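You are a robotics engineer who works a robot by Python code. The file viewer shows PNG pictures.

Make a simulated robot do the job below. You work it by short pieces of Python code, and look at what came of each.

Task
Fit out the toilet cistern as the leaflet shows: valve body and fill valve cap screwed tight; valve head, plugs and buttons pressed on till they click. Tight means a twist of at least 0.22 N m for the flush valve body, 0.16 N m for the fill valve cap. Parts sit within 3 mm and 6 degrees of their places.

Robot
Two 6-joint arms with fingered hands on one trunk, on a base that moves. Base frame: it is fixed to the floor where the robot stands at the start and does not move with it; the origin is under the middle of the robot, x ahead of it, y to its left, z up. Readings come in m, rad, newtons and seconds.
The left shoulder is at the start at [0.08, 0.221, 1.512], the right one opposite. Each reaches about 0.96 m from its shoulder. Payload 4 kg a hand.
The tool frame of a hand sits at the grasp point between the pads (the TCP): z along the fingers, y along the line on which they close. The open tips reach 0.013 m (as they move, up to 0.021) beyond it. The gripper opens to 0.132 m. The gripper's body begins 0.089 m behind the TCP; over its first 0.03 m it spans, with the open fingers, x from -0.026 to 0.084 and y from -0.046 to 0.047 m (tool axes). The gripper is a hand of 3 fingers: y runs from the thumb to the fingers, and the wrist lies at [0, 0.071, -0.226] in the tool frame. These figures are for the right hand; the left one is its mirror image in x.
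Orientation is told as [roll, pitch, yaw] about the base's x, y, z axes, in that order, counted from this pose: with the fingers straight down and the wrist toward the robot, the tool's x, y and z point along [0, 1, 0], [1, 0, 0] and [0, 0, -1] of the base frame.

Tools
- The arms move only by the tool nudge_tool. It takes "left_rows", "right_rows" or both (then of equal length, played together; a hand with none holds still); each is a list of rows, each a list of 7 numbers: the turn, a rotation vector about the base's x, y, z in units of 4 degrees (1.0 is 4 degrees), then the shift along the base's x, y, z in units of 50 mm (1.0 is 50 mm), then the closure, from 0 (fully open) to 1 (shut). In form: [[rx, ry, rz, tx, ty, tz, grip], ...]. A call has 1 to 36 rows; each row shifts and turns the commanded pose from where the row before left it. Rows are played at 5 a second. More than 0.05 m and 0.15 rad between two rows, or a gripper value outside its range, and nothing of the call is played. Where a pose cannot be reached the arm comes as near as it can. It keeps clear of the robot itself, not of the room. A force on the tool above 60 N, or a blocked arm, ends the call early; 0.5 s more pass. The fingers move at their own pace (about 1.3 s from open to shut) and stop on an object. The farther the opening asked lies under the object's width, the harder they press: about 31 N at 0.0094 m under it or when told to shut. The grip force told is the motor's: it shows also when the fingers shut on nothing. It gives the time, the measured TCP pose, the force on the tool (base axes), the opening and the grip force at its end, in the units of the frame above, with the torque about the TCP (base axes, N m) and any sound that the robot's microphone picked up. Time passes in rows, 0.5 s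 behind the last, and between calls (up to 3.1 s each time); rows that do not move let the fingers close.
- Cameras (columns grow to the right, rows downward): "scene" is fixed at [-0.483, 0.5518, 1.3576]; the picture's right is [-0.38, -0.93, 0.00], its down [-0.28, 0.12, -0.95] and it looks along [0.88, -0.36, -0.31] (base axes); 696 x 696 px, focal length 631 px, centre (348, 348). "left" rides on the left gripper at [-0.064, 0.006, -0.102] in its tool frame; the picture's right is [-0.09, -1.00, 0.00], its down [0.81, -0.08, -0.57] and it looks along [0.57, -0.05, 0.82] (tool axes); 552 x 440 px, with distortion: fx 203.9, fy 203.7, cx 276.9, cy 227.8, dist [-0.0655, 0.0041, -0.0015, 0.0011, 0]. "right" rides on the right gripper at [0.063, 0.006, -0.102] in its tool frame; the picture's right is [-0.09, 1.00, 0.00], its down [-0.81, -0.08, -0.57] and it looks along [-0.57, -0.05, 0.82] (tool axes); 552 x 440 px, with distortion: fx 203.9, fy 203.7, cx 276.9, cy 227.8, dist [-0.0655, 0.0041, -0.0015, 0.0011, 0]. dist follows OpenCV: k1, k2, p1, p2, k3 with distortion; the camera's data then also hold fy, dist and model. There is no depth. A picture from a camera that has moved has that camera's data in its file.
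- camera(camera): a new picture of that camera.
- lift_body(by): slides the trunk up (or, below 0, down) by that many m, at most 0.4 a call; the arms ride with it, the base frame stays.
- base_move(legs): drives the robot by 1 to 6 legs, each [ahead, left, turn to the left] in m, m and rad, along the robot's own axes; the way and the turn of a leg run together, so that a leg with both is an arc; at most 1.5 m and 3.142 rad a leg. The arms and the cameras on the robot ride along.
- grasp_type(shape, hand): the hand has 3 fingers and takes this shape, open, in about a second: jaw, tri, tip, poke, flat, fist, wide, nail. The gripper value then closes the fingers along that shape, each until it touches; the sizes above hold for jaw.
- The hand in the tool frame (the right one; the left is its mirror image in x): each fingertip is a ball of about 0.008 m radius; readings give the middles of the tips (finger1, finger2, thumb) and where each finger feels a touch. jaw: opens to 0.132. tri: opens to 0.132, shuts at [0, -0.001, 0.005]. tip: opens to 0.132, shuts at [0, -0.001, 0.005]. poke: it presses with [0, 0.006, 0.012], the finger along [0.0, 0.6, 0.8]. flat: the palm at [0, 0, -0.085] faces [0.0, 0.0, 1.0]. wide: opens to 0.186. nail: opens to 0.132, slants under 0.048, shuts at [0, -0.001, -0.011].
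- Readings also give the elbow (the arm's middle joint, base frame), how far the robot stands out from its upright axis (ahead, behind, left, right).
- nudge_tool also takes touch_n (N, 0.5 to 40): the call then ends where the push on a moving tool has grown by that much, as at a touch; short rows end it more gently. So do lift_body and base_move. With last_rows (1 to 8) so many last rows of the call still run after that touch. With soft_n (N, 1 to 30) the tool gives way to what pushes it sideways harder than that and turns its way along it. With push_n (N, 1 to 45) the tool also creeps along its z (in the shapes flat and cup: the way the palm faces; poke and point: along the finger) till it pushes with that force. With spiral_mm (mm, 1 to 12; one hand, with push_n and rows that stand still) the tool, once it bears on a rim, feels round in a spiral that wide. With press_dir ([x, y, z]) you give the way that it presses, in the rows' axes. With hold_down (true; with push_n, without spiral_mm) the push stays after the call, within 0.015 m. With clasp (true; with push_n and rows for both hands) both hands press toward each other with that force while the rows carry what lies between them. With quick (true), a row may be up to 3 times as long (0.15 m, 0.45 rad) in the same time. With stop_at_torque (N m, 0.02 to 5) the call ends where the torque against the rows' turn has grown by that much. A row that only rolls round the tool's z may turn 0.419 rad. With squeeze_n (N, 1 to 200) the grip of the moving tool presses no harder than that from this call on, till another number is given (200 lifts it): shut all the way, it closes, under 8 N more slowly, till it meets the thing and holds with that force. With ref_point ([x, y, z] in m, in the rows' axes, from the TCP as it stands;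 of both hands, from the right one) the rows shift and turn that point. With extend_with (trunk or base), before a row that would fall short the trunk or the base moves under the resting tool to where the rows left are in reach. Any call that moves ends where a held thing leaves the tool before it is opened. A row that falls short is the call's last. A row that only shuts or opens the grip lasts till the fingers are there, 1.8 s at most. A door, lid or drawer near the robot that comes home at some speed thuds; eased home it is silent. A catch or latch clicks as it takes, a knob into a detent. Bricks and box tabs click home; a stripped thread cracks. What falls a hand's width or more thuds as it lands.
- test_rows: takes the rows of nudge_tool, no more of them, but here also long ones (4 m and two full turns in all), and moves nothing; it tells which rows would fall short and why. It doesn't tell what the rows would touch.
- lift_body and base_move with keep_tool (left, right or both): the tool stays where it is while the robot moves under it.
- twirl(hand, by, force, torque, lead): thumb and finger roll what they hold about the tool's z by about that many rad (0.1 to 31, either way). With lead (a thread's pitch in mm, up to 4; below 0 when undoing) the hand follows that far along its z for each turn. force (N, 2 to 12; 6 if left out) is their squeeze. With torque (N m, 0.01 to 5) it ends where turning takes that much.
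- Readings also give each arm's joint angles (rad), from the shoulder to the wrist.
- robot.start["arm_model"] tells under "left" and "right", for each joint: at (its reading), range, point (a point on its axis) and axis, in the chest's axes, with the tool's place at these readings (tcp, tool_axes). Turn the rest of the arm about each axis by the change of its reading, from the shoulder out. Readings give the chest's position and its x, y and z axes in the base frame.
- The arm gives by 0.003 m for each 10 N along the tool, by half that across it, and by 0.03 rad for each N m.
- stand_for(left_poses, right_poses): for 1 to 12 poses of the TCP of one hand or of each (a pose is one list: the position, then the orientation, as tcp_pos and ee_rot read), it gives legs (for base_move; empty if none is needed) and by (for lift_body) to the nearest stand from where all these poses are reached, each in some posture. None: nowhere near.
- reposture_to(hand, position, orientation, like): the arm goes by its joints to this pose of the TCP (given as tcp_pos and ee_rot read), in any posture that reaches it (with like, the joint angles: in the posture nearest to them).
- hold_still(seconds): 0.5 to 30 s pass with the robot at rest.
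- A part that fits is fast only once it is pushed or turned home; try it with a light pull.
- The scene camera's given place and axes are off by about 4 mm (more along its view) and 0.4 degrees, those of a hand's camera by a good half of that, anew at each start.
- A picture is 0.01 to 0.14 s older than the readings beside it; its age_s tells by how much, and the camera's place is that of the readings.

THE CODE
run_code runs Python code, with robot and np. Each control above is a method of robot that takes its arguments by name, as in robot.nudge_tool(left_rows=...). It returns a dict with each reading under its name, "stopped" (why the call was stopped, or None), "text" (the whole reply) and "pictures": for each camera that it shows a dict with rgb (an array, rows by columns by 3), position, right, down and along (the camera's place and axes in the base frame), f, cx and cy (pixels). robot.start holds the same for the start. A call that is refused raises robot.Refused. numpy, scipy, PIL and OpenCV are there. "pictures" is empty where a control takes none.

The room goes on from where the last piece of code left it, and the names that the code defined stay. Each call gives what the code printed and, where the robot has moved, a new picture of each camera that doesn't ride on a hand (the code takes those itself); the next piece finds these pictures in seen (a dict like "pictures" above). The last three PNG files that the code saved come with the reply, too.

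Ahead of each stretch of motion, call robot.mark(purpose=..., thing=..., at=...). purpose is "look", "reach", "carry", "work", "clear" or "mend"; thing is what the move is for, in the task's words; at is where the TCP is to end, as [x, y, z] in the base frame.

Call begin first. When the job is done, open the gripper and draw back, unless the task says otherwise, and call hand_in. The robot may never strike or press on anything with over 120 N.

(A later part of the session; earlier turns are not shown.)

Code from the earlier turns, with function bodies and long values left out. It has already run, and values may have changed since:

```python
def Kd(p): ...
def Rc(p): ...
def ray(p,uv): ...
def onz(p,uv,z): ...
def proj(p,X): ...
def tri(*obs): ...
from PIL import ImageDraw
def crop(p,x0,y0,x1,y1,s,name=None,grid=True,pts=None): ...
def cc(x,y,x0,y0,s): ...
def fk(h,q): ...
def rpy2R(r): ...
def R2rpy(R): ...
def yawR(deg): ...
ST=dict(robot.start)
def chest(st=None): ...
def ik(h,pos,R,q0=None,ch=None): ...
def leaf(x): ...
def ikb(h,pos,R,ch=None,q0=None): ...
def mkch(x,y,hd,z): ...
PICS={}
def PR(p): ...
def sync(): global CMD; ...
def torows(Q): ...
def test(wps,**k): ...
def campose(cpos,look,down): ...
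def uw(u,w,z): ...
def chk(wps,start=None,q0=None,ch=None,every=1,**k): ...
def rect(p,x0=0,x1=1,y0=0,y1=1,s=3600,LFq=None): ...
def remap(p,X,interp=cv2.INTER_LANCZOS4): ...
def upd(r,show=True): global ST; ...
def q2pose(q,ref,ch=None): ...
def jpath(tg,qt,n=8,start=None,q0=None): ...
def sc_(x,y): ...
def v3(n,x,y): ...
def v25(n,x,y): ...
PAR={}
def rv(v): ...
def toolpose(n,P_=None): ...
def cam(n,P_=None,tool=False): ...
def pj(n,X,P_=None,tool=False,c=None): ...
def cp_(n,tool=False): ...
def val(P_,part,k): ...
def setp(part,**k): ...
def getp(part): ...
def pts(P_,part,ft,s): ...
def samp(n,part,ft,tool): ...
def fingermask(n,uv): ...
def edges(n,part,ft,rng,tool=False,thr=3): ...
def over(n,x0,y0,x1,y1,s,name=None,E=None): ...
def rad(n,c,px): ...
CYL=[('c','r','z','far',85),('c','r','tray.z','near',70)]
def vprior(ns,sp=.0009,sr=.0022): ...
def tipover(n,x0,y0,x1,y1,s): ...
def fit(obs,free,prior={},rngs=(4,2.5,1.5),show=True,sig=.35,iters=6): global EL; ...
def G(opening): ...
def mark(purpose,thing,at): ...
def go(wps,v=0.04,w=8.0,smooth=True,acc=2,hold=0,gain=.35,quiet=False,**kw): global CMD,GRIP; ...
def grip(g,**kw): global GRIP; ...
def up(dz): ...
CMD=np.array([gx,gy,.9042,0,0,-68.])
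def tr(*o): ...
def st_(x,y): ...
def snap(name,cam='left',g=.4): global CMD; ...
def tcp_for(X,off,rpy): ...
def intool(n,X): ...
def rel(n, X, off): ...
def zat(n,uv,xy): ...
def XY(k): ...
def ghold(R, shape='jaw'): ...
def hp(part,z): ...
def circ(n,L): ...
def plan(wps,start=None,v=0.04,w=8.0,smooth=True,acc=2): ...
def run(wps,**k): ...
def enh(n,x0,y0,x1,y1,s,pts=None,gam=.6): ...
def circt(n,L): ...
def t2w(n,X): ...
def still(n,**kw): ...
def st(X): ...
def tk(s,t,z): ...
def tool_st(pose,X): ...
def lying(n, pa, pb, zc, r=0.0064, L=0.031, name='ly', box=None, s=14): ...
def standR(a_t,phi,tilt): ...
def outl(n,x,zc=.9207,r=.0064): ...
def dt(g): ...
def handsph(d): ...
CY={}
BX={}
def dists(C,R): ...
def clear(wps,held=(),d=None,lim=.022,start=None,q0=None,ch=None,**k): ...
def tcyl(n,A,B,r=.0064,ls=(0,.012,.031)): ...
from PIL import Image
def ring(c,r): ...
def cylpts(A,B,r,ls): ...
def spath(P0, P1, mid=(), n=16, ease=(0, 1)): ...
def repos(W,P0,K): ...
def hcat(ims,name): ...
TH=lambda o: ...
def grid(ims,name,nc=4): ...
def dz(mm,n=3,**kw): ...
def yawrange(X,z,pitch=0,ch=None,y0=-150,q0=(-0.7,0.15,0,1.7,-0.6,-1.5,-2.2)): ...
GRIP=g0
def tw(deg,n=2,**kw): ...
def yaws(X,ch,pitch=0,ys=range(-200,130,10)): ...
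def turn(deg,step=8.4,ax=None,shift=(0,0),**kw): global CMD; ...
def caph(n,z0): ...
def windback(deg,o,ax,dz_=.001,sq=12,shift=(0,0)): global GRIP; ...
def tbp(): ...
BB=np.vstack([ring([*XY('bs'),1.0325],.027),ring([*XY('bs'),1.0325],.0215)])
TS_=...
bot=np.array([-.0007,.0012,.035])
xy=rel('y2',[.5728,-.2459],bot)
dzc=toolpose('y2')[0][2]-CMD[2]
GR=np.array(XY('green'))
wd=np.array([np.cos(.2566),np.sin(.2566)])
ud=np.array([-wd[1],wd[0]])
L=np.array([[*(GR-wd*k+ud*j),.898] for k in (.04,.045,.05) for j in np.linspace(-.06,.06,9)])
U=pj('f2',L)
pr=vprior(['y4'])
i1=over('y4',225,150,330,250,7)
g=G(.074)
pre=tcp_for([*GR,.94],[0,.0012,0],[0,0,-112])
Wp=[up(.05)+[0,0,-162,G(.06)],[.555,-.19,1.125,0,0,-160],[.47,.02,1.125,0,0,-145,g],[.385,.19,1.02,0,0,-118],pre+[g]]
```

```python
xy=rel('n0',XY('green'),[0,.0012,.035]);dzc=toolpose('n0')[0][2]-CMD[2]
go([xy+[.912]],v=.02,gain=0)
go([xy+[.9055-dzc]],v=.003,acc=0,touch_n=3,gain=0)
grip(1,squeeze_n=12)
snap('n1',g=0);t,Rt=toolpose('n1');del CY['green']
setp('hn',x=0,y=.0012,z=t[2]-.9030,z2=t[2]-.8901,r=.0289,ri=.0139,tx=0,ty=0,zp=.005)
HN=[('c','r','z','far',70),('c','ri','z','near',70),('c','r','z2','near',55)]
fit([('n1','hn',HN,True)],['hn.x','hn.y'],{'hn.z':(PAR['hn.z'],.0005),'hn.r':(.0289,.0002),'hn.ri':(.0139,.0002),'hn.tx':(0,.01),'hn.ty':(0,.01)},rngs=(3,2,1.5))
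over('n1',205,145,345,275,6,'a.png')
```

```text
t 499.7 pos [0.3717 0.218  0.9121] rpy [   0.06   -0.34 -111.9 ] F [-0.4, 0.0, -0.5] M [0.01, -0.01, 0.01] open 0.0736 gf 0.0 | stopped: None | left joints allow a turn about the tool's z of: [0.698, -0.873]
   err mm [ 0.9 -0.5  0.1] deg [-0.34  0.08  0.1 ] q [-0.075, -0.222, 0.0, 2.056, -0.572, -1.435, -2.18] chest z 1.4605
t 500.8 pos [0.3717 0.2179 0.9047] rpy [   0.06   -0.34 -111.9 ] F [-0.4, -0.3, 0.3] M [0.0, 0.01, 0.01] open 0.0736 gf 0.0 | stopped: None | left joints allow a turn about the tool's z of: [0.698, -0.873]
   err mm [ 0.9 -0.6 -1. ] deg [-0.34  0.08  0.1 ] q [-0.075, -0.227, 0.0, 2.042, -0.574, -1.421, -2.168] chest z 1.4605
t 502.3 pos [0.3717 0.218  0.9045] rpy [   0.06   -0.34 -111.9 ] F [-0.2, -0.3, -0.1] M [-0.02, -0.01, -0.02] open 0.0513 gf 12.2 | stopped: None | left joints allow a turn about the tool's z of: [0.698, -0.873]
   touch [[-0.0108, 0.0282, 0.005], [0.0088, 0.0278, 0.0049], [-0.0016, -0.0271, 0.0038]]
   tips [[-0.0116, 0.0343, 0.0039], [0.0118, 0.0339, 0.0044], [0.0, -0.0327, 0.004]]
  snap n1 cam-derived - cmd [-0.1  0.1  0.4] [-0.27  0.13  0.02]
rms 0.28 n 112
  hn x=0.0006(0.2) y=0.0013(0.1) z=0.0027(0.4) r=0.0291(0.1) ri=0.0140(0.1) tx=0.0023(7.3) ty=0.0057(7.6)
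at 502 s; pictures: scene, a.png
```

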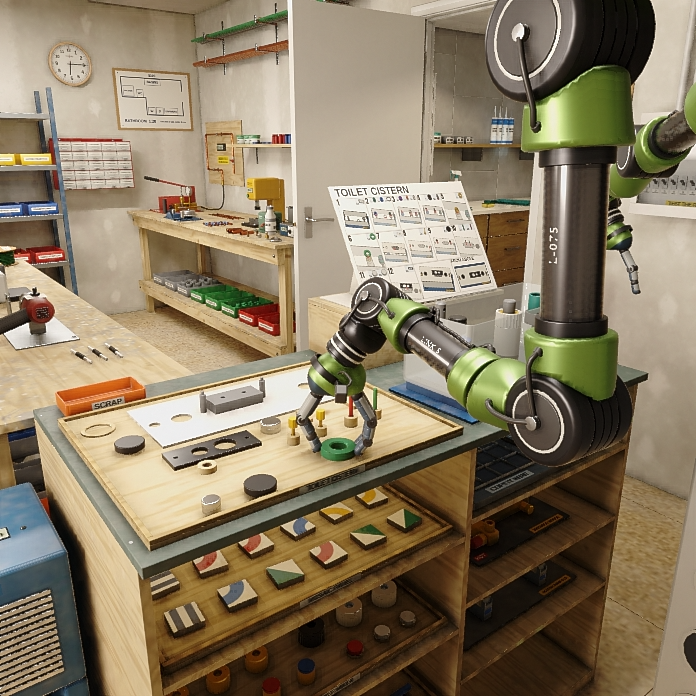

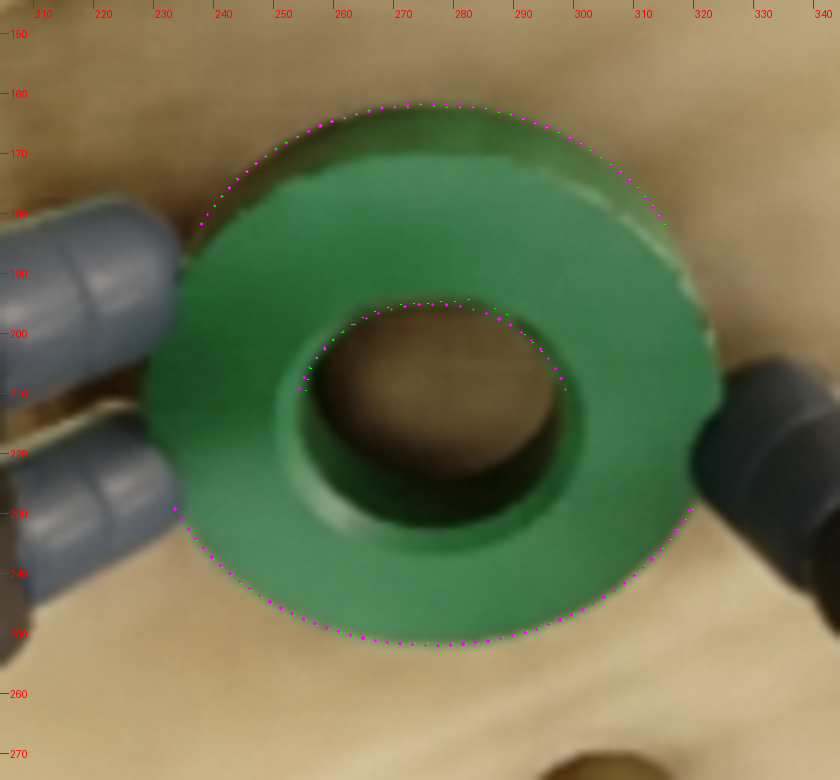

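```python
NH=[((.023*np.cos(a),.001+.023*np.sin(a),.009),.0065) for a in np.arange(0,6.28,.52)]
hv=tcp_for([*TS_,1.058+.014],hp('hn',PAR['hn.z2']),[0,0,-160])
Wp=[up(.04),[.39,.17,1.03,0,0,-122],[.47,.02,1.135,0,0,-145],[.555,-.17,1.13,0,0,-158],[hv[0],hv[1]+.006,1.11,0,0,-160],hv]
clear(Wp,held=NH,d=.034,lim=.035)
mark('carry','valve head',[*TS_,1.048])
run(Wp)
snap('n2')
fit([('n2','hn',HN,True)],['hn.x','hn.y'],{'hn.z':(PAR['hn.z'],.0005),'hn.r':(.029,.0002),'hn.ri':(.014,.0002),'hn.tx':(0,.02),'hn.ty':(0,.02)},rngs=(3,2,1.5))
i1=over('n2',215,115,335,265,6)
fit([('n2','bs',[('c','r','z',(-60,60)),('c','ri','z',(-40,40)),('c','r','z0','near',70)])],[],vprior(['n2']),rngs=(2,1.5))
hcat([i1,enh('n2',235,110,325,230,7.5,pts=pj('n2',np.vstack([BB,ring([*TS_,1.056],.0128)])),gam=.8)],'a.png')
t,Rt=toolpose('n2');bot=hp('hn',PAR['hn.z2']);print(t+Rt@bot)
```

```text
clear: {'tray': (0, 0.0), 'table': (10, 0.0), 'tube': (16, 1.0), 'pin1': (27, 0.0), 'pin1H': (28, 0.0), 'postL': (33, 0.66)} ik err 0.0 q4min 1.37 q6 -1.95 q7 -2.58 -2.17 rows 21
t 507.1 pos [ 0.5743 -0.244   1.087 ] rpy [   0.29   -0.29 -159.74] F [-0.3, -0.1, -0.9] M [-0.01, -0.05, -0.04] open 0.0509 gf 12.0 | stopped: None | left joints allow a turn about the tool's z of: [0.698, -0.698]
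   touch [[-0.0114, 0.028, 0.0049], [0.0092, 0.0275, 0.0052], [-0.0005, -0.0272, 0.0038]]
   err mm [ 0.3  0.7 -0.8] deg [-0.37  0.17  0.26] q [-0.946, 0.661, 0.0, 1.398, -0.581, -1.637, -2.271] chest z 1.4597
  snap n2 cam-derived - cmd [ 0.6 -0.4 -2. ] [-0.43  0.13  0.25]
rms 0.36 n 108
  hn x=0.0005(0.2) y=0.0012(0.1) z=0.0028(0.4) r=0.0290(0.1) ri=0.0142(0.2) tx=-0.0034(11.4) ty=0.0268(10.3)
rms 0.53 n 67
  v.n2 0=-0.0002(0.2) 1=-0.0006(0.3) 2=0.0003(0.8) 3=0.0005(1.6) 4=-0.0003(1.9) 5=0.0000(2.2)
[ 0.5732 -0.2468  1.0711]
at 507 s; pictures: scene, a.png
```

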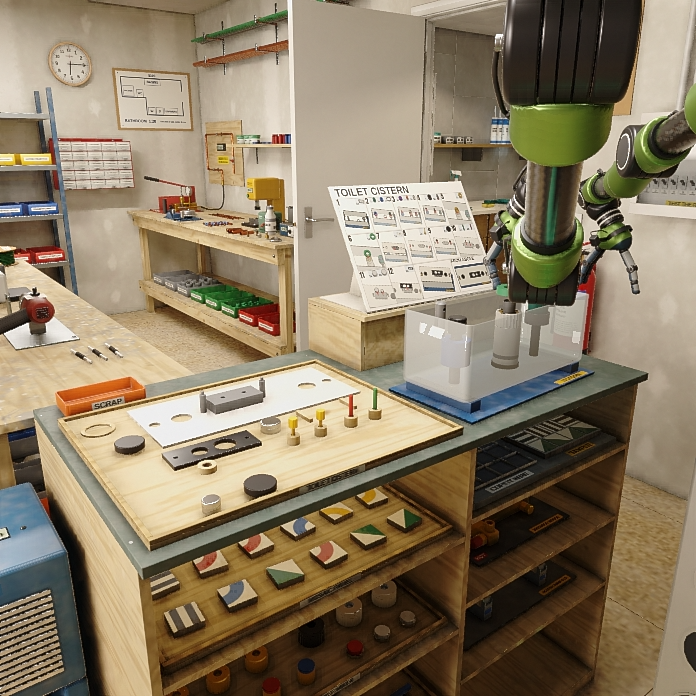

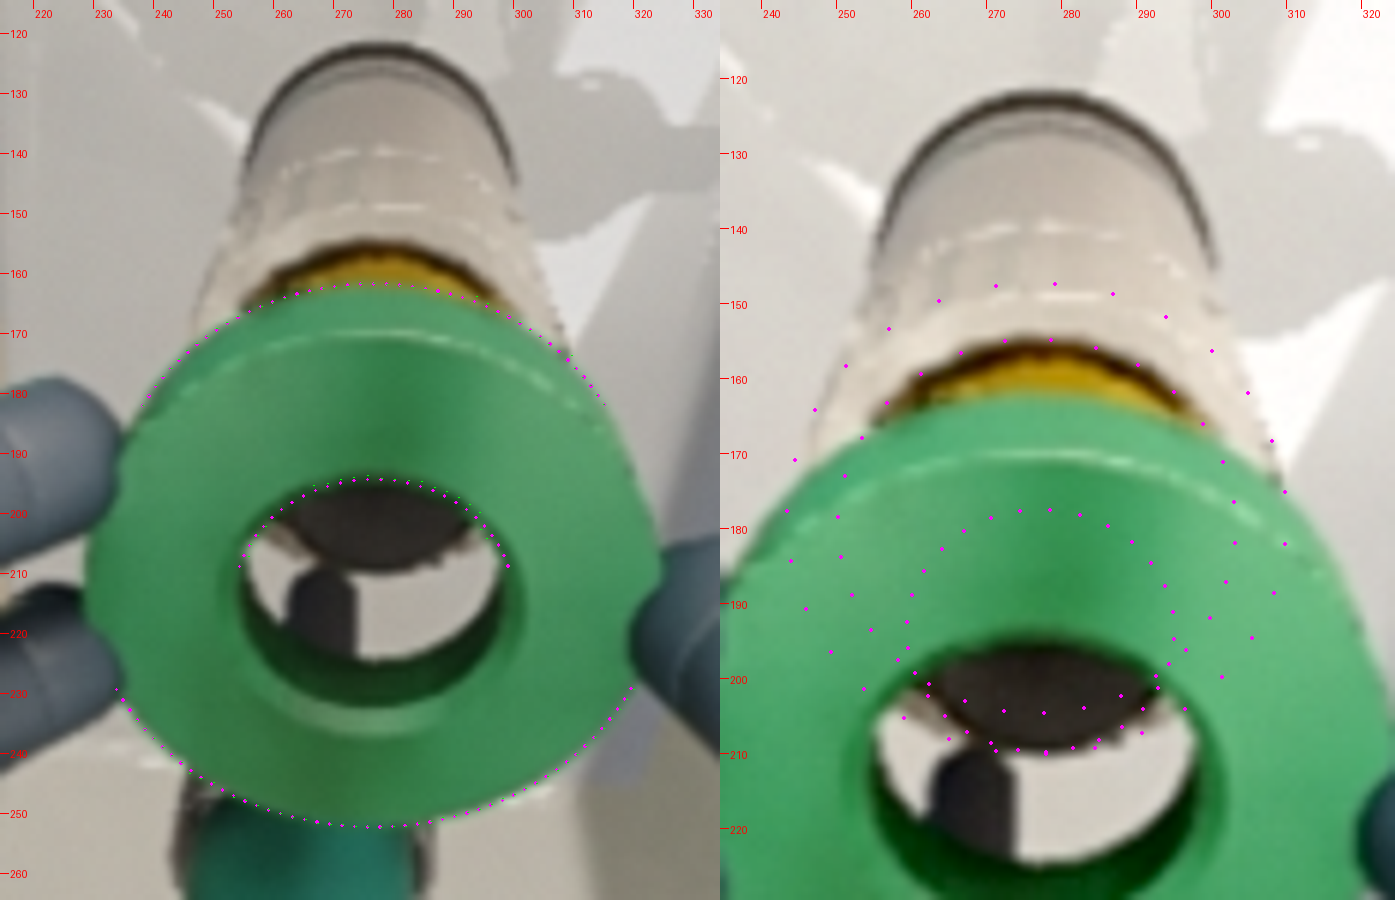

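```python
xy=rel('n2',[.5727,-.2459],bot);print(np.array(xy)-CMD[:2]);dzc=toolpose('n2')[0][2]-CMD[2]
go([xy+[1.079-dzc]],v=.006,gain=0,acc=0)
r=go([xy+[1.043-dzc]],v=.0035,acc=0,touch_n=3,gain=0);print(r.get('heard'))
snap('n3',g=0);t,Rt=toolpose('n3');print(t+Rt@bot)
enh('n3',205,125,345,275,6,gam=1).save('a.png')
```

```text
[-0.0005  0.0009]
t 508.0 pos [ 0.5743 -0.2437  1.0783] rpy [   0.29   -0.29 -159.74] F [-0.1, 0.0, -0.9] M [0.02, 0.0, -0.01] open 0.0509 gf 11.7 | stopped: None | left joints allow a turn about the tool's z of: [0.698, -0.698]
   touch [[-0.0105, 0.0279, 0.0048], [0.0086, 0.0289, 0.0048], [-0.0012, -0.0275, 0.0048]]
   err mm [ 0.6  0.3 -0.8] deg [-0.37  0.17  0.26] q [-0.944, 0.651, 0.0, 1.393, -0.581, -1.623, -2.262] chest z 1.4597
t 510.8 pos [ 0.5737 -0.2455  1.0492] rpy [   0.4    -0.34 -159.68] F [2.0, -0.9, -1.1] M [-0.02, 0.03, 0.02] open 0.051 gf 12.2 | stopped: stopped in row 11 (left hand): the force on the tool changed by as much as was asked; the commanded pose now lies on the row's line, as far along as the tool got | left joints allow a turn about the tool's z of: [0.698, -0.873] heard: snap stopped in row 11 (left hand): the force on the tool changed by as much as was asked; the commanded pose now lies on the row's line, as far along as the tool got
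   touch [[-0.0101, 0.0287, 0.0046], [0.009, 0.0274, 0.0059], [-0.0009, -0.0283, 0.0036]]
snap
  snap n3 cam-derived - cmd [ 0.3 -0.1 -0.3] [-0.52  0.22  0.27]
[ 0.573  -0.2454  1.0333]
at 511 s; pictures: scene, a.png
```

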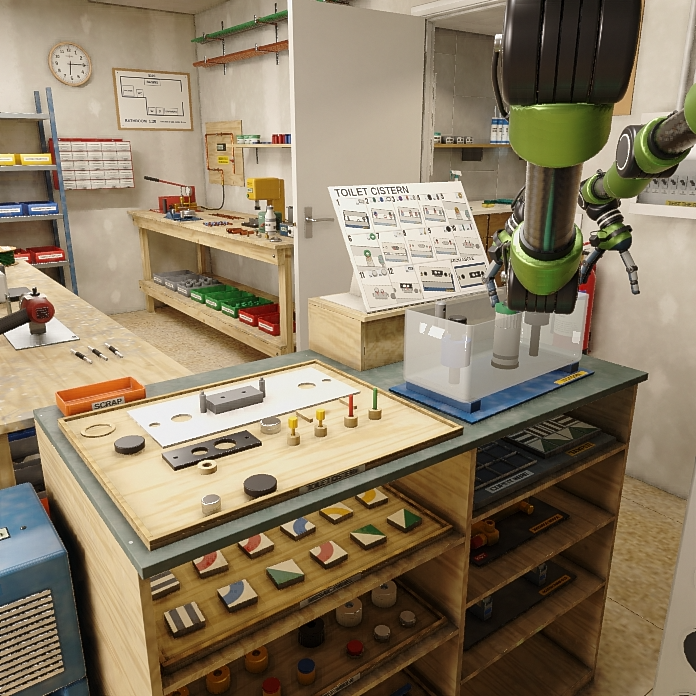

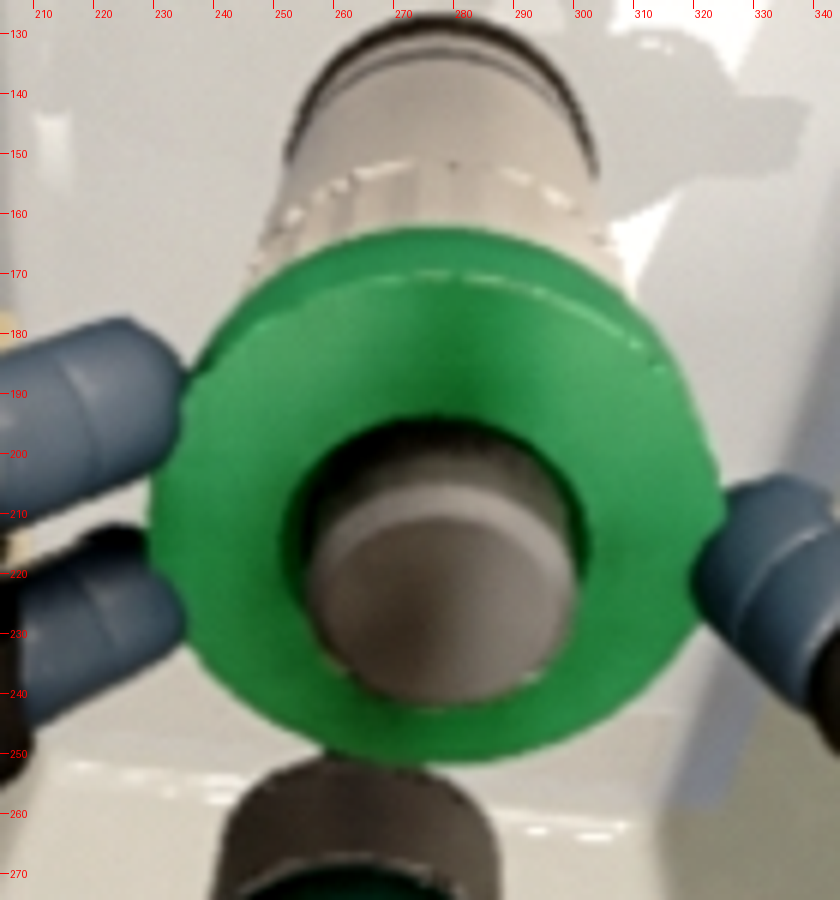

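```python
mark('work','valve head',list(up(.001)))
r=dz(1.0,3);CMD[2]+=.001
```

```text
dz 1.0 z [0.5738, -0.2454, 1.0494] meanF [1.29, -2.49, -2.02] M [-0.01, 0.01, 0.0] None None
at 512 s; pictures: scene
```

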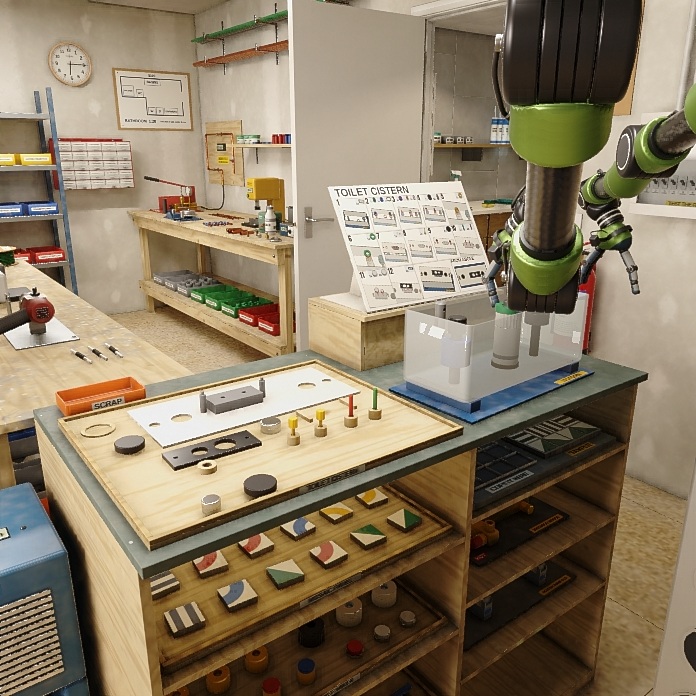

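```python
lc=(np.array(XY('lh1'))+XY('lh2'))/2;dv=np.array(XY('lh1'))-XY('lh2');la=np.arctan2(dv[1],dv[0]);print(lc,np.degrees(la),np.linalg.norm(dv))
def lidloc(X): d=np.array(X)[:2]-lc;return np.array([d@[np.cos(la),np.sin(la)],d@[-np.sin(la),np.cos(la)]]).round(4)
for k in ('lH1','lH2'): print(k,lidloc(XY(k)))
c=[]
for n,p in PICS.items():
    if 'dist' not in p or '_t' not in p: continue
    o_,R_=cam(n);d=np.array([.624,.332,.91])-o_;uu,vv=pj(n,[.624,.332,.91])
    if 20<uu<530 and 20<vv<400 and (d@R_)[2]>.3*np.linalg.norm(d) and np.linalg.norm(d)<.36: c.append((n,round(np.linalg.norm(d),3),int(uu),int(vv)))
print(c)
ims=[]
for n in ('v0','v1','h1','y0','k1','h5'):
    im=Image.fromarray(PICS[n]['rgb']);ImageDraw.Draw(im).text((5,5),n,fill=(255,0,0));ims.append(im)
grid(ims,'a.png',3)
```

```text
[0.6319 0.3023] 104.58267032042377 0.369279395640605
lH1 [ 0.1348 -0.0002]
lH2 [-0.1348  0.    ]
[('s1', np.float64(0.284), 435, 32), ('s2', np.float64(0.307), 381, 241), ('g0', np.float64(0.352), 479, 171), ('g1', np.float64(0.345), 281, 303), ('g2', np.float64(0.322), 165, 348), ('g3', np.float64(0.316), 161, 361), ('g4', np.float64(0.329), 172, 332), ('b0', np.float64(0.268), 447, 276), ('b1', np.float64(0.267), 447, 275), ('o0', np.float64(0.331), 137, 307), ('o1', np.float64(0.329), 206, 358), ('o2', np.float64(0.329), 205, 359), ('o3', np.float64(0.343), 212, 333), ('o4', np.float64(0.343), 212, 333), ('h5', np.float64(0.348), 216, 326), ('h6', np.float64(0.326), 200, 364), ('h7', np.float64(0.326), 200, 364), ('v0', np.float64(0.323), 249, 211), ('v2', np.float64(0.348), 124, 250), ('n0', np.float64(0.355), 410, 335), ('n1', np.float64(0.344), 422, 362)]
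at 512 s; pictures: a.png
```

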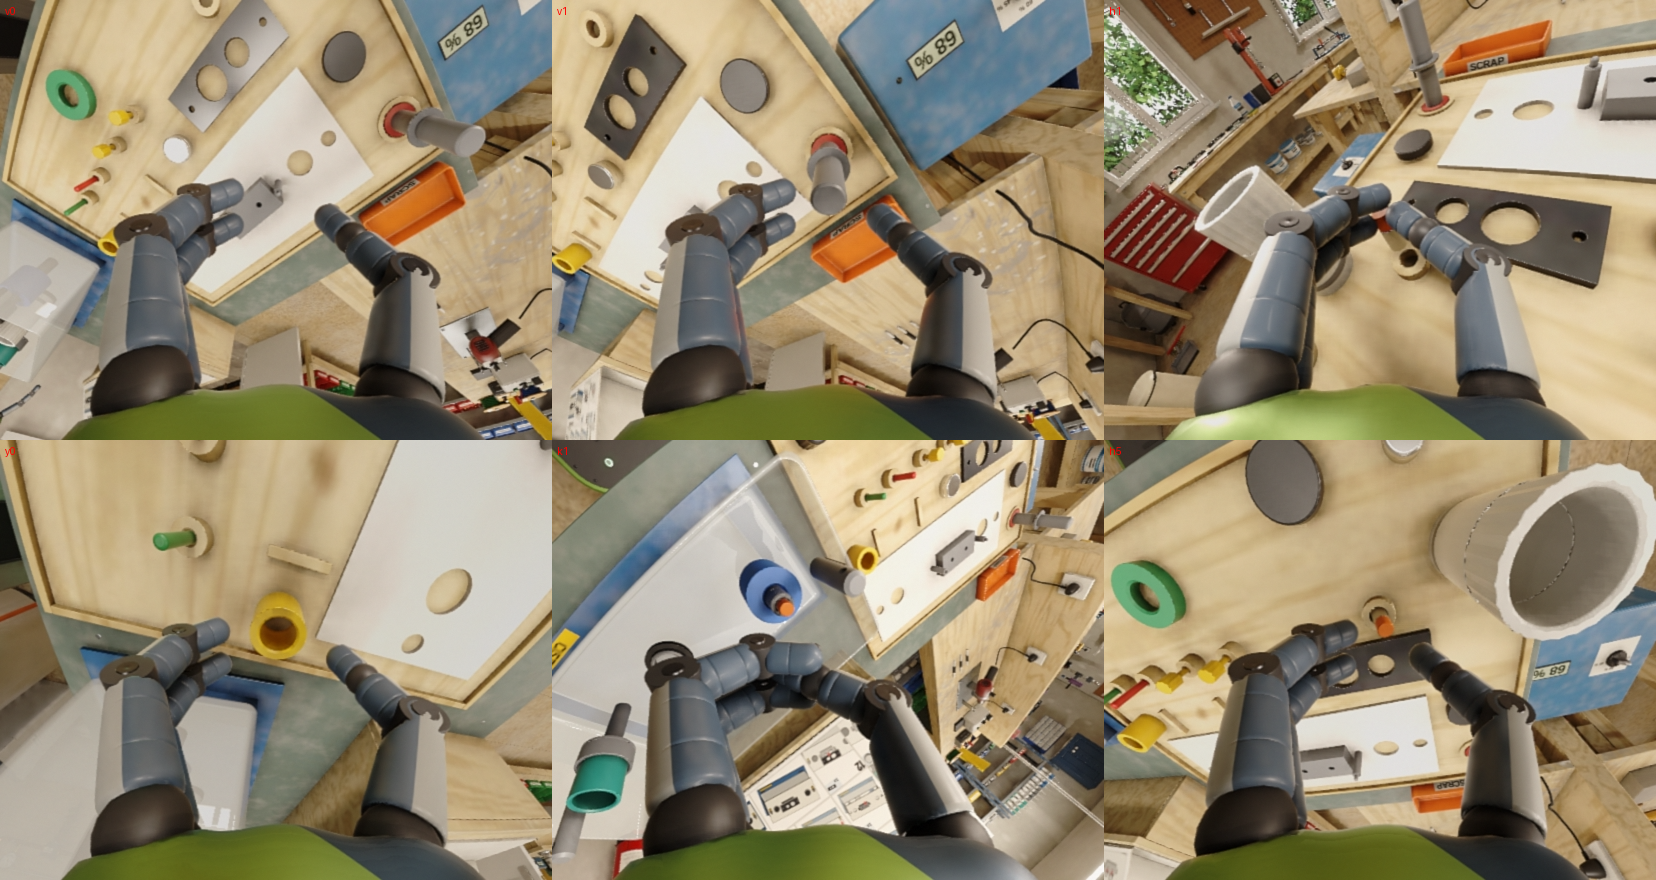

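```python
setp('lid',x=lc[0],y=lc[1],a=la,hl=.203,hw=.085,z=.8941,b0=-.017,b1=.077,bw=.019,bz=.914)
def rect(x0,x1,y0,y1,z): 
    P=[(x0,y0,z),(x1,y0,z),(x1,y1,z),(x0,y1,z)];return [('s',P[i],P[(i+1)%4]) for i in range(4)]
LO=rect('-hl','hl','-hw','hw','z');LB=rect('b0','b1','-bw','bw','bz')
def l2w(s,t_,z): return np.array([*(np.array(XY('lid'))+s*np.array([np.cos(PAR['lid.a']),np.sin(PAR['lid.a'])])+t_*np.array([-np.sin(PAR['lid.a']),np.cos(PAR['lid.a'])])),z])
def feat(part,F): return np.vstack([pts(PAR,part,f,np.linspace(0,1,14)) for f in F])
ims=[]
for n in ('s1','s2','b0','k1','v0','v0s'):
    M=np.vstack([feat('lid',LB)]+[ring(l2w(.03+s,0,z),r_) for s in (-.0615,.0615) for z,r_ in ((.894,.006),(.925,.006))]+[ring(l2w(.03+s,0,.914),.004) for s in (-.0215,.0215)])
    U=pj(n,M);a=np.maximum(U.min(0)-10,0).astype(int);b=(U.max(0)+10).astype(int)
    ims.append(enh(n,a[0],a[1],b[0],b[1],560/(b-a).max(),pts=U,gam=1))
grid(ims,'a.png',3)
```

```text
at 512 s; pictures: a.png
```

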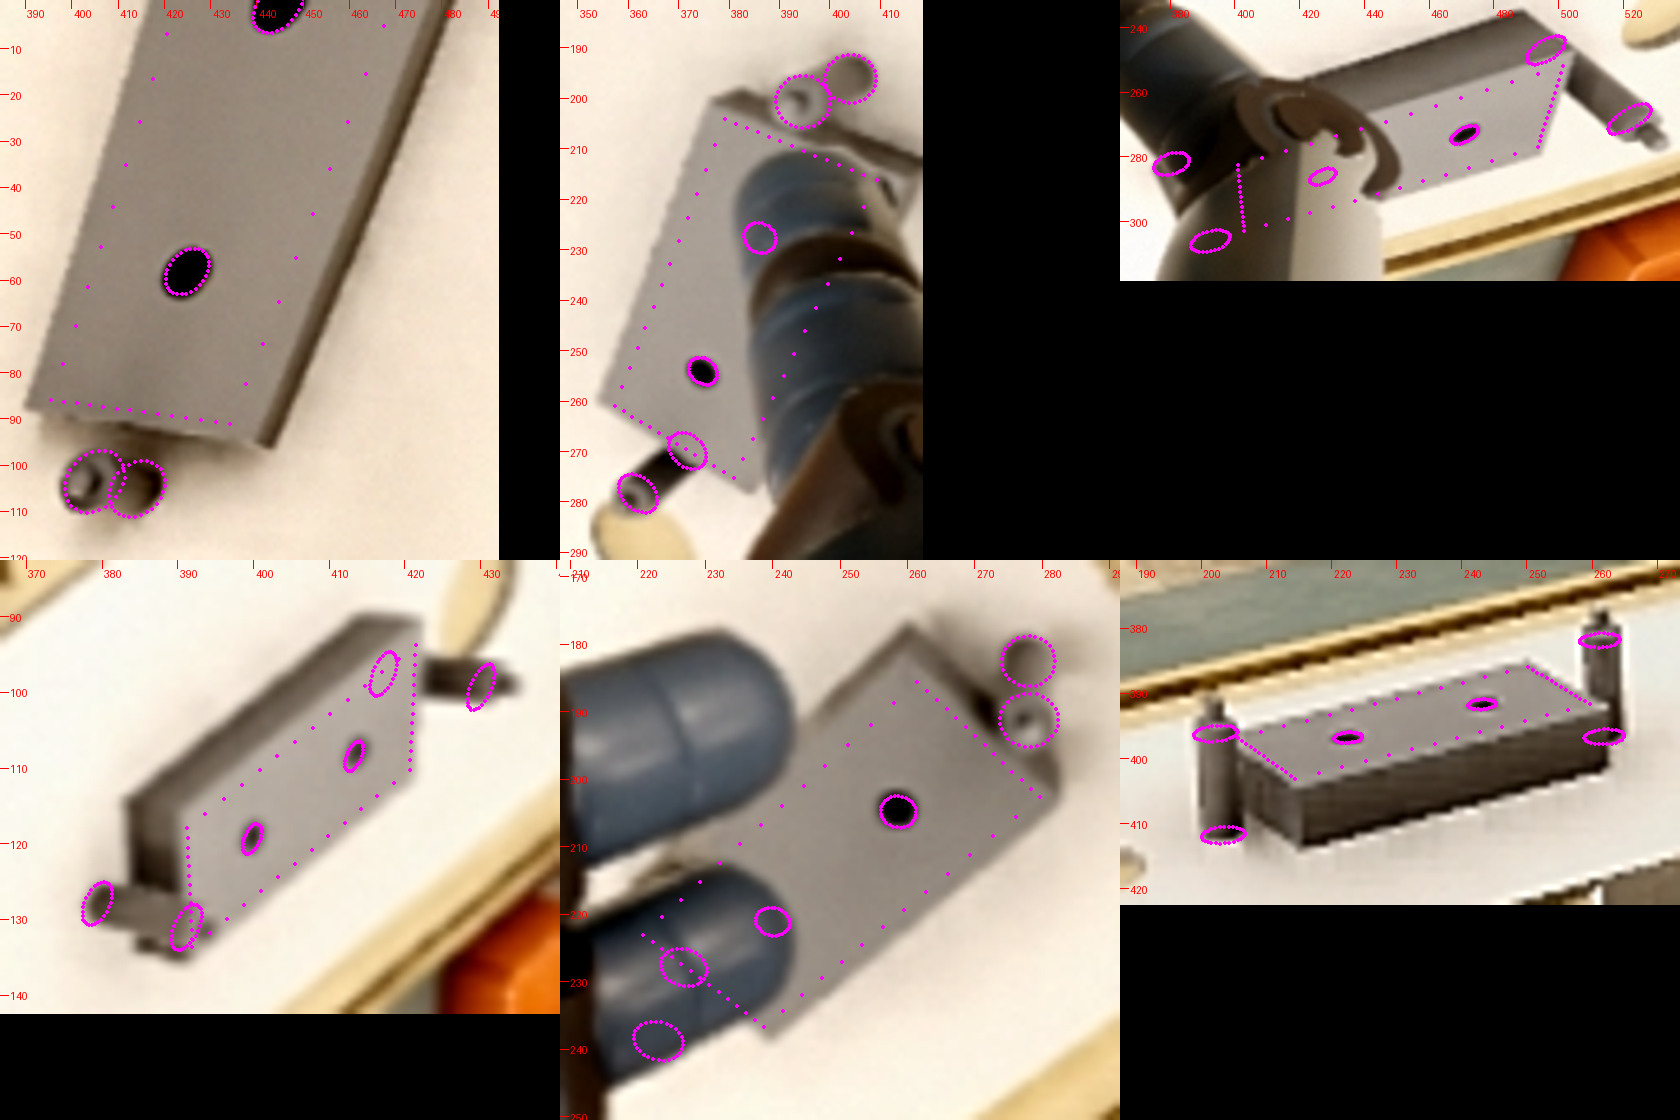

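```python
setp('lid',b0=-.019,b1=.079,bw=.0225)
ns=['s1','s2','b0','k1','v0','h1','y0']
obs=[(n,'lid',LB+LO) for n in ns+['v0s']]
pr=vprior([n for n in ns if n not in ('v0','h1','y0','k1')]);pr.update({'lid.x':(lc[0],.0003),'lid.y':(lc[1],.0003),'lid.a':(la,.001)})
fit(obs,['lid.hl','lid.hw','lid.b0','lid.b1','lid.bw','lid.bz'],pr,rngs=(3,2,1.5))
hcat([over('v0',170,55,390,305,3.2),over('v0s',120,355,370,455,3.6)],'a.png')
print(CY.keys());print(BX['box'],BX['leaflet'])
for nm,ob in (('leafTL',[('s_a',(328,187))]),): pass
L=PICS['s_a'];print(getp('lid'))
```

```text
rms 0.3 n 946
  lid hl=0.2047(0.1) hw=0.0901(0.1) b0=-0.0200(0.3) b1=0.0797(0.2) bw=0.0248(0.1) bz=0.9137(0.1) x=0.6315(0.1) y=0.3025(0.1) a=1.8257(0.7)
  v.s1 0=-0.0000(0.4) 1=0.0005(0.4) 2=-0.0006(0.4) 3=0.0008(1.8) 4=0.0003(1.8) 5=0.0007(1.6)
  v.s2 0=-0.0003(0.4) 1=-0.0000(0.4) 2=-0.0001(0.3) 3=-0.0010(1.5) 4=-0.0002(1.8) 5=-0.0005(1.4)
  v.b0 0=0.0003(0.3) 1=0.0007(0.4) 2=-0.0003(0.3) 3=-0.0002(1.4) 4=0.0011(1.5) 5=0.0014(1.6)
dict_keys(['plug1', 'plug2', 'red', 'grod', 'redH', 'grodH', 'pin1', 'pin2', 'pin1H', 'pin2H', 'btnL', 'btnS', 'orH', 'postL', 'postR', 'pipe', 'float', 'basket', 'cup', 'stem', 'piston', 'body', 'cap', 'tube'])
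([np.float64(0.9287559265851136), np.float64(-0.19055820326878348)], np.float64(0.2565634000431664), (0.125, 0.25), 0.88, 1.01) ([np.float64(0.9695065758863634), np.float64(-0.14885227345626692)], np.float64(0.2565634000431664), (0.13, 0.24), 1.0, 1.28)
{'x': 0.6315, 'y': 0.3025, 'a': 1.8257, 'hl': 0.2047, 'hw': 0.0901, 'z': 0.8941, 'b0': -0.02, 'b1': 0.0797, 'bw': 0.0248, 'bz': 0.9137}
at 512 s; pictures: a.png
```

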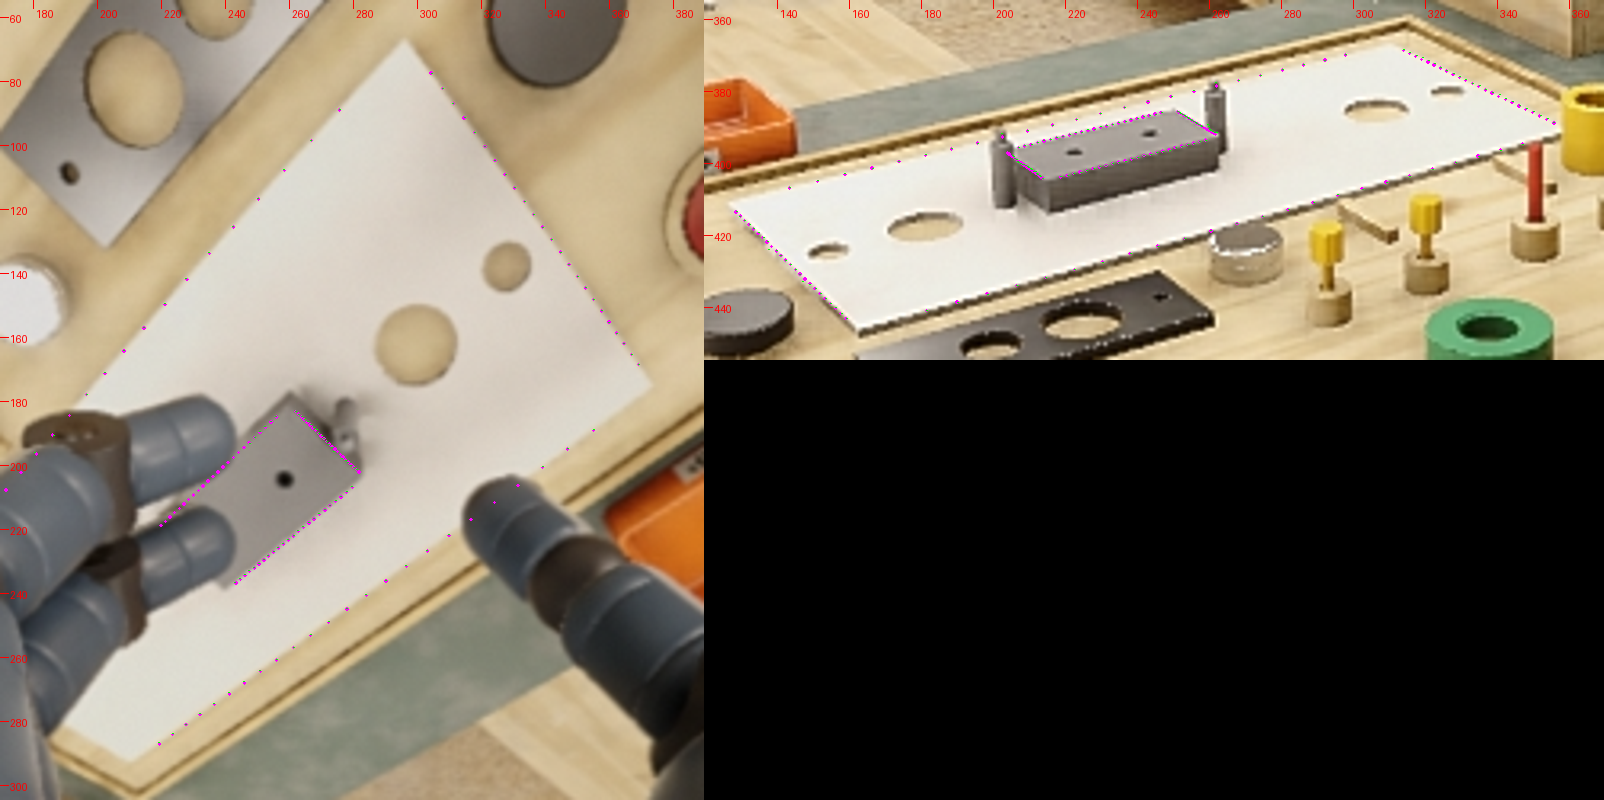

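```python
B1=np.array(ST['robot x, y, heading']);print(B1)
PL,PRr=np.array(XY('postL')),np.array(XY('postR'));TCc=(PL+PRr)/2;ta=np.arctan2(*(PRr-PL)[::-1]);print(TCc,np.degrees(ta),np.linalg.norm(PRr-PL))
sg_=.008
pk=l2w(sg_,0,.9095);plc=np.array([*(TCc+sg_*np.array([np.cos(ta),np.sin(ta)])),1.0795])
ypk=np.degrees(PAR['lid.a'])+90;ypl=np.degrees(ta)+90;print(ypk,ypl)
def tq(X,rpy,z,seed,b=B1):
    q,e=ik('left',X,rpy2R(np.radians(rpy)),seed,mkch(b[0],b[1],b[2],z));return np.r_[q[[3,5,6]].round(2),round(e,3)].tolist()
for pitch in (0,-6):
  for roll in (-15,-8,0,8,15):
    print(pitch,roll,'pick',[tq(pk,[roll,pitch,ypk],z,[.1,.5,0,1.2,.1,-1,2.8]) for z in (1.46,)],'place',[(z,tq(plc,[roll,pitch,ypl],z,[-.9,.8,0,.7,.4,-1.9,1.]),tq(plc+[0,0,.04],[roll,pitch,ypl],z,[-.9,.8,0,.7,.4,-1.9,1.])) for z in (1.53,1.585)])
```

```text
[ 0.0374 -0.136   0.266 ]
[ 0.5631 -0.2179] -72.0743671930388 0.3692784688097493
194.60738514198064 17.925632806961204
0 -15 pick [[1.23, -0.95, 3.0, 0.014]] place [(1.53, [1.08, -2.01, 0.91, 0.018], [1.21, -2.01, 1.0, 0.037]), (1.585, [0.93, -1.96, 0.79, 0.0], [1.04, -2.01, 0.87, 0.011])]
0 -8 pick [[1.23, -0.96, 3.0, 0.008]] place [(1.53, [0.85, -2.01, 0.93, 0.024], [0.32, -2.01, 0.82, 0.041]), (1.585, [0.8, -1.97, 0.83, 0.0], [0.85, -2.01, 0.91, 0.016])]
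0 0 pick [[1.22, -0.98, 3.0, 0.001]] place [(1.53, [0.48, -2.01, 0.91, 0.017], [0.24, -2.01, 0.88, 0.028]), (1.585, [0.58, -1.95, 0.87, 0.0], [0.57, -2.01, 0.92, 0.011])]
0 8 pick [[1.19, -0.99, 2.95, 0.0]] place [(1.53, [0.37, -2.01, 0.96, 0.005], [0.03, -1.93, 0.91, 0.012]), (1.585, [0.21, -1.83, 0.87, 0.006], [0.44, -2.01, 0.96, 0.0])]
0 15 pick [[1.15, -1.0, 2.91, 0.0]] place [(1.53, [0.21, -1.96, 0.98, 0.007], [0.13, -1.99, 1.0, 0.0]), (1.585, [0.21, -1.85, 0.94, 0.02], [0.21, -1.93, 0.97, 0.01])]
-6 -15 pick [[1.13, -1.03, 3.0, 0.012]] place [(1.53, [1.2, -2.01, 0.9, 0.013], [1.31, -2.01, 0.98, 0.031]), (1.585, [1.06, -1.94, 0.8, 0.0], [1.16, -2.01, 0.87, 0.006])]
-6 -8 pick [[1.13, -1.04, 3.0, 0.007]] place [(1.53, [1.08, -2.01, 0.96, 0.021], [1.19, -2.01, 1.04, 0.041]), (1.585, [0.96, -1.96, 0.86, 0.0], [1.05, -2.01, 0.93, 0.012])]
-6 0 pick [[1.11, -1.05, 3.0, 0.002]] place [(1.53, [0.75, -2.01, 0.98, 0.023], [0.38, -2.01, 0.94, 0.039]), (1.585, [0.79, -1.97, 0.92, 0.0], [0.8, -2.01, 0.97, 0.015])]
-6 8 pick [[1.08, -1.06, 2.98, 0.0]] place [(1.53, [0.5, -2.01, 1.0, 0.013], [0.29, -2.01, 0.99, 0.025]), (1.585, [0.49, -1.91, 0.95, 0.0], [0.58, -2.01, 1.0, 0.007])]
-6 15 pick [[1.04, -1.06, 2.95, 0.0]] place [(1.53, [0.41, -2.01, 1.05, 0.001], [0.23, -2.01, 1.05, 0.011]), (1.585, [0.21, -1.81, 0.97, 0.009], [0.26, -1.91, 1.01, 0.0])]
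at 512 s; pictures: none, as the robot has not moved
```

```python
import inspect, time
print(getp('lid')); print(LO); print(LB)
print(CMD,GRIP,ST['left_joint angles'])
print(robot.start['arm_model']['left'])
```

```text
{'x': 0.6315, 'y': 0.3025, 'a': 1.8257, 'hl': 0.2047, 'hw': 0.0901, 'z': 0.8941, 'b0': -0.02, 'b1': 0.0797, 'bw': 0.0248, 'bz': 0.9137}
[('s', ('-hl', '-hw', 'z'), ('hl', '-hw', 'z')), ('s', ('hl', '-hw', 'z'), ('hl', 'hw', 'z')), ('s', ('hl', 'hw', 'z'), ('-hl', 'hw', 'z')), ('s', ('-hl', 'hw', 'z'), ('-hl', '-hw', 'z'))]
[('s', ('b0', '-bw', 'bz'), ('b1', '-bw', 'bz')), ('s', ('b1', '-bw', 'bz'), ('b1', 'bw', 'bz')), ('s', ('b1', 'bw', 'bz'), ('b0', 'bw', 'bz')), ('s', ('b0', 'bw', 'bz'), ('b0', '-bw', 'bz'))]
[   0.5737   -0.244     1.0502    0.        0.     -160.    ] 1.0 [-0.944, 0.623, 0.0, 1.351, -0.578, -1.566, -2.224]
{'at': [0.72972, 1.16832, 0.0, 0.2515, -0.4749, -1.93609, -0.78313], 'range': [[-1.8675, 1.8675], [-1.15192, 2.16421], [0.0, 0.0], [0.03491, 2.56563], [-2.86234, 2.86234], [-2.00713, 2.00713], [-3.00197, 3.00197]], 'point': [[0.0745, 0.2208, 0.104], [0.0749, 0.2208, 0.0004], [0.1522, 0.2898, -0.0434], [0.3435, 0.4607, -0.1107], [0.4201, 0.5291, -0.1644], [0.5916, 0.6823, -0.1988], [0.5469, 0.6823, -0.2527]], 'axis': [[-0.0034, 0.0, 1.0], [0.6666, -0.7454, 0.0023], [0.0, 0.0, 0.0], [0.6666, -0.7454, 0.0023], [-0.7374, -0.659, 0.148], [0.5431, -0.7087, -0.4503], [0.6385, 0.0003, 0.7696]], 'slides': [False, False, False, False, False, False, False], 'tcp': [0.5221, 0.6823, -0.4248], 'tool_axes': [[-0.0002, 1.0, -0.0002], [1.0, 0.0002, 0.0056], [0.0056, -0.0002, -1.0]]}
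at 512 s; pictures: none, as the robot has not moved
```

```python
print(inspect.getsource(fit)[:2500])
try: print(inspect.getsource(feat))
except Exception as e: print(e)
p=snap('l0s',cam='scene')
from PIL import Image
Image.fromarray(p['rgb']).resize((1392,1392),Image.BICUBIC).save('sc.png')
```

```text
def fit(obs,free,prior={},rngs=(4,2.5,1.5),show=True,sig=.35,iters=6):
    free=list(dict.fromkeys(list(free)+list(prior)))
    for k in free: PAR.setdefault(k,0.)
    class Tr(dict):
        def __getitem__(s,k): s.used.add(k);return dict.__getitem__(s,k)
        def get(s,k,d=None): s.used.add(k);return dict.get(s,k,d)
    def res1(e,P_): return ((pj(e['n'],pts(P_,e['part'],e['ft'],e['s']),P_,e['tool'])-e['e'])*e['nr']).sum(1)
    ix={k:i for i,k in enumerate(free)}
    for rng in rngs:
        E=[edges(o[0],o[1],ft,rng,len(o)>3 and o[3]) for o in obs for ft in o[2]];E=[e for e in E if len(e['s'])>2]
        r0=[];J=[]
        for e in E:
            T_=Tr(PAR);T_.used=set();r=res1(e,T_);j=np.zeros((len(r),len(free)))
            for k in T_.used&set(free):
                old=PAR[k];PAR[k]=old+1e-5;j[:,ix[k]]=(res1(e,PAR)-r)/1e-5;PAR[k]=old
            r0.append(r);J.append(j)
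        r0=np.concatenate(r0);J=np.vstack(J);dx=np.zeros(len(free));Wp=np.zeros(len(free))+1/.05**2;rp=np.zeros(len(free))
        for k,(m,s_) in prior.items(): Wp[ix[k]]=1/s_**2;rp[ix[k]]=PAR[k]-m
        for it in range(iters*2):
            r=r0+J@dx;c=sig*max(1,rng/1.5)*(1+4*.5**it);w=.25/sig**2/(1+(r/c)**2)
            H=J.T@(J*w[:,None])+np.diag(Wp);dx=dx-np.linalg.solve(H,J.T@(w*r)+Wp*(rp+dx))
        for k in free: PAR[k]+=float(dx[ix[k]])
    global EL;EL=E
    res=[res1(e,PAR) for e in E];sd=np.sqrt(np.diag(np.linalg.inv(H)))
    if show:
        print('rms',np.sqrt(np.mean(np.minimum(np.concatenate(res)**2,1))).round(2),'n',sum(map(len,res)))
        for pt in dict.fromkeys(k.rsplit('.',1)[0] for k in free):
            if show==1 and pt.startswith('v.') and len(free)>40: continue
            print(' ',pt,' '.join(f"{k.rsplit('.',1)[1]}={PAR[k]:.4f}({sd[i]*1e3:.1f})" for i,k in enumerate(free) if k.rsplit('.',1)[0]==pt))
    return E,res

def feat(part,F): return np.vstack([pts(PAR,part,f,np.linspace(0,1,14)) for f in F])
at 512 s; pictures: sc.png
```

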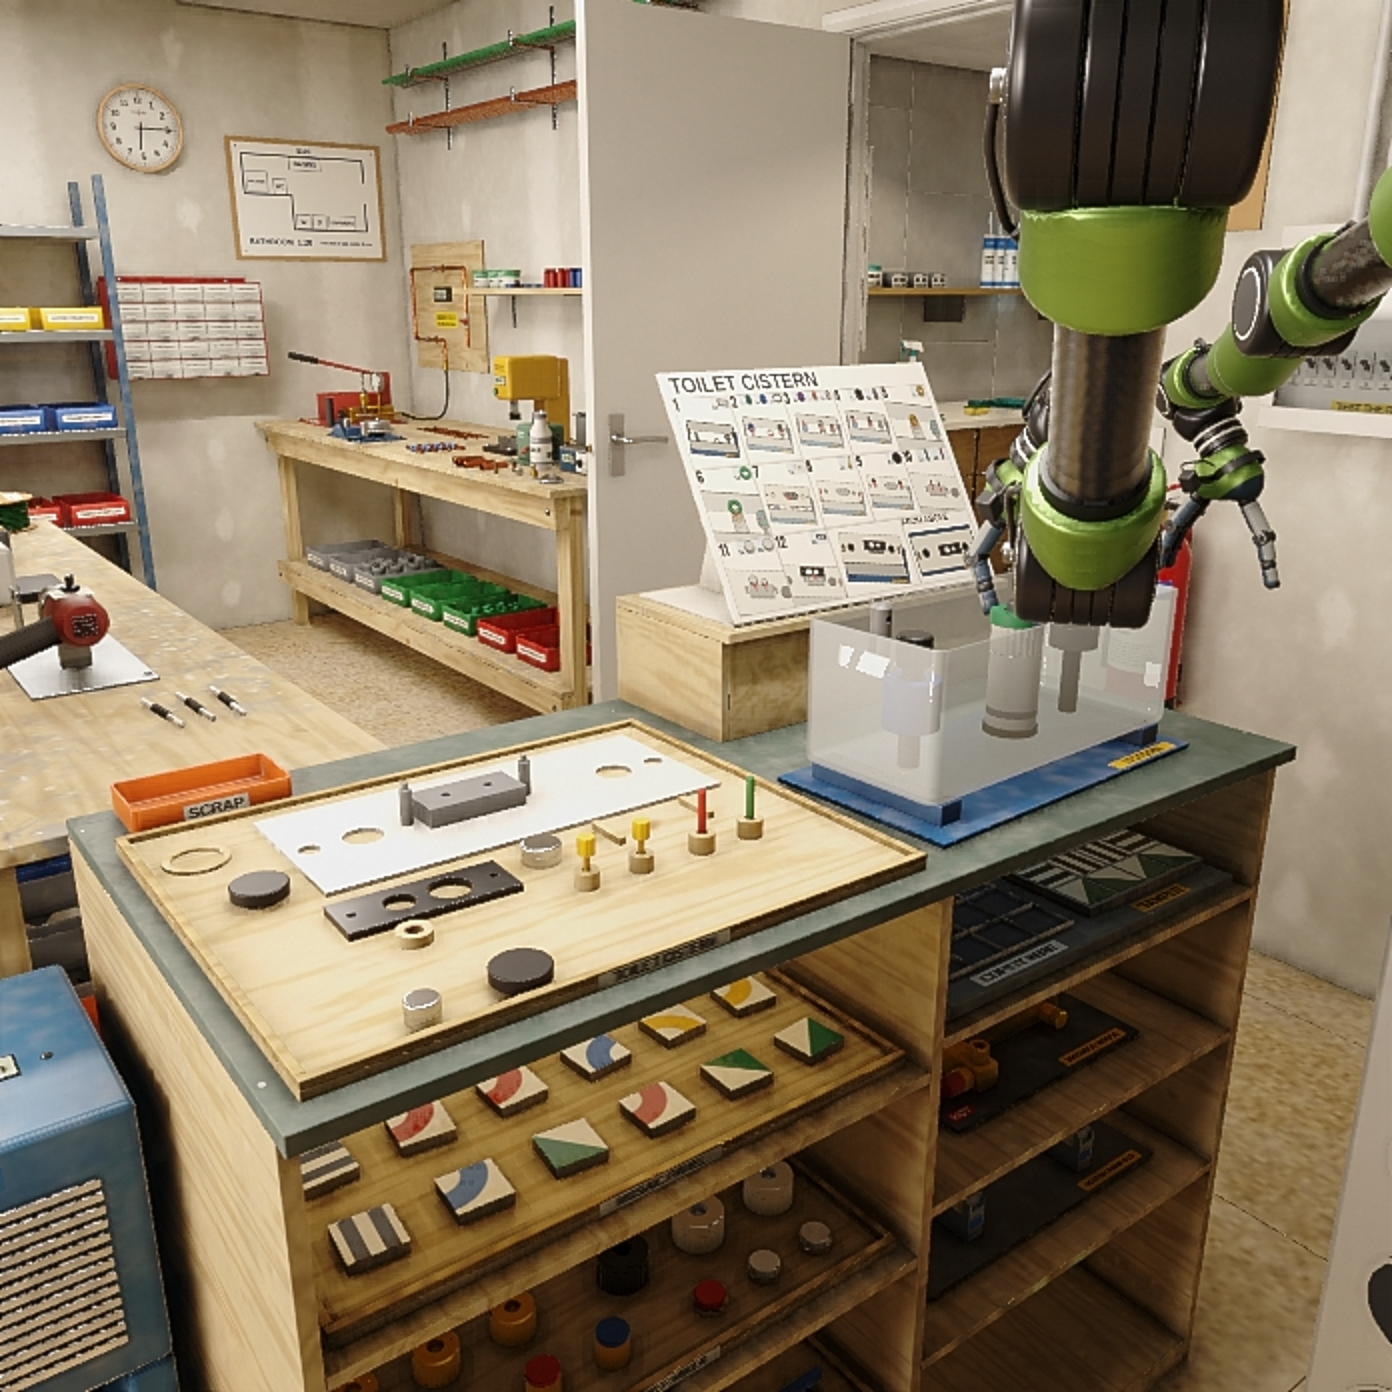

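```python
for n in ('la','lb','lc'):
    Image.fromarray(PICS[n]['rgb']).resize((1380,1100),Image.LANCZOS).save(n+'.png')
```

```text
at 512 s; pictures: la.png, lb.png, lc.png
```

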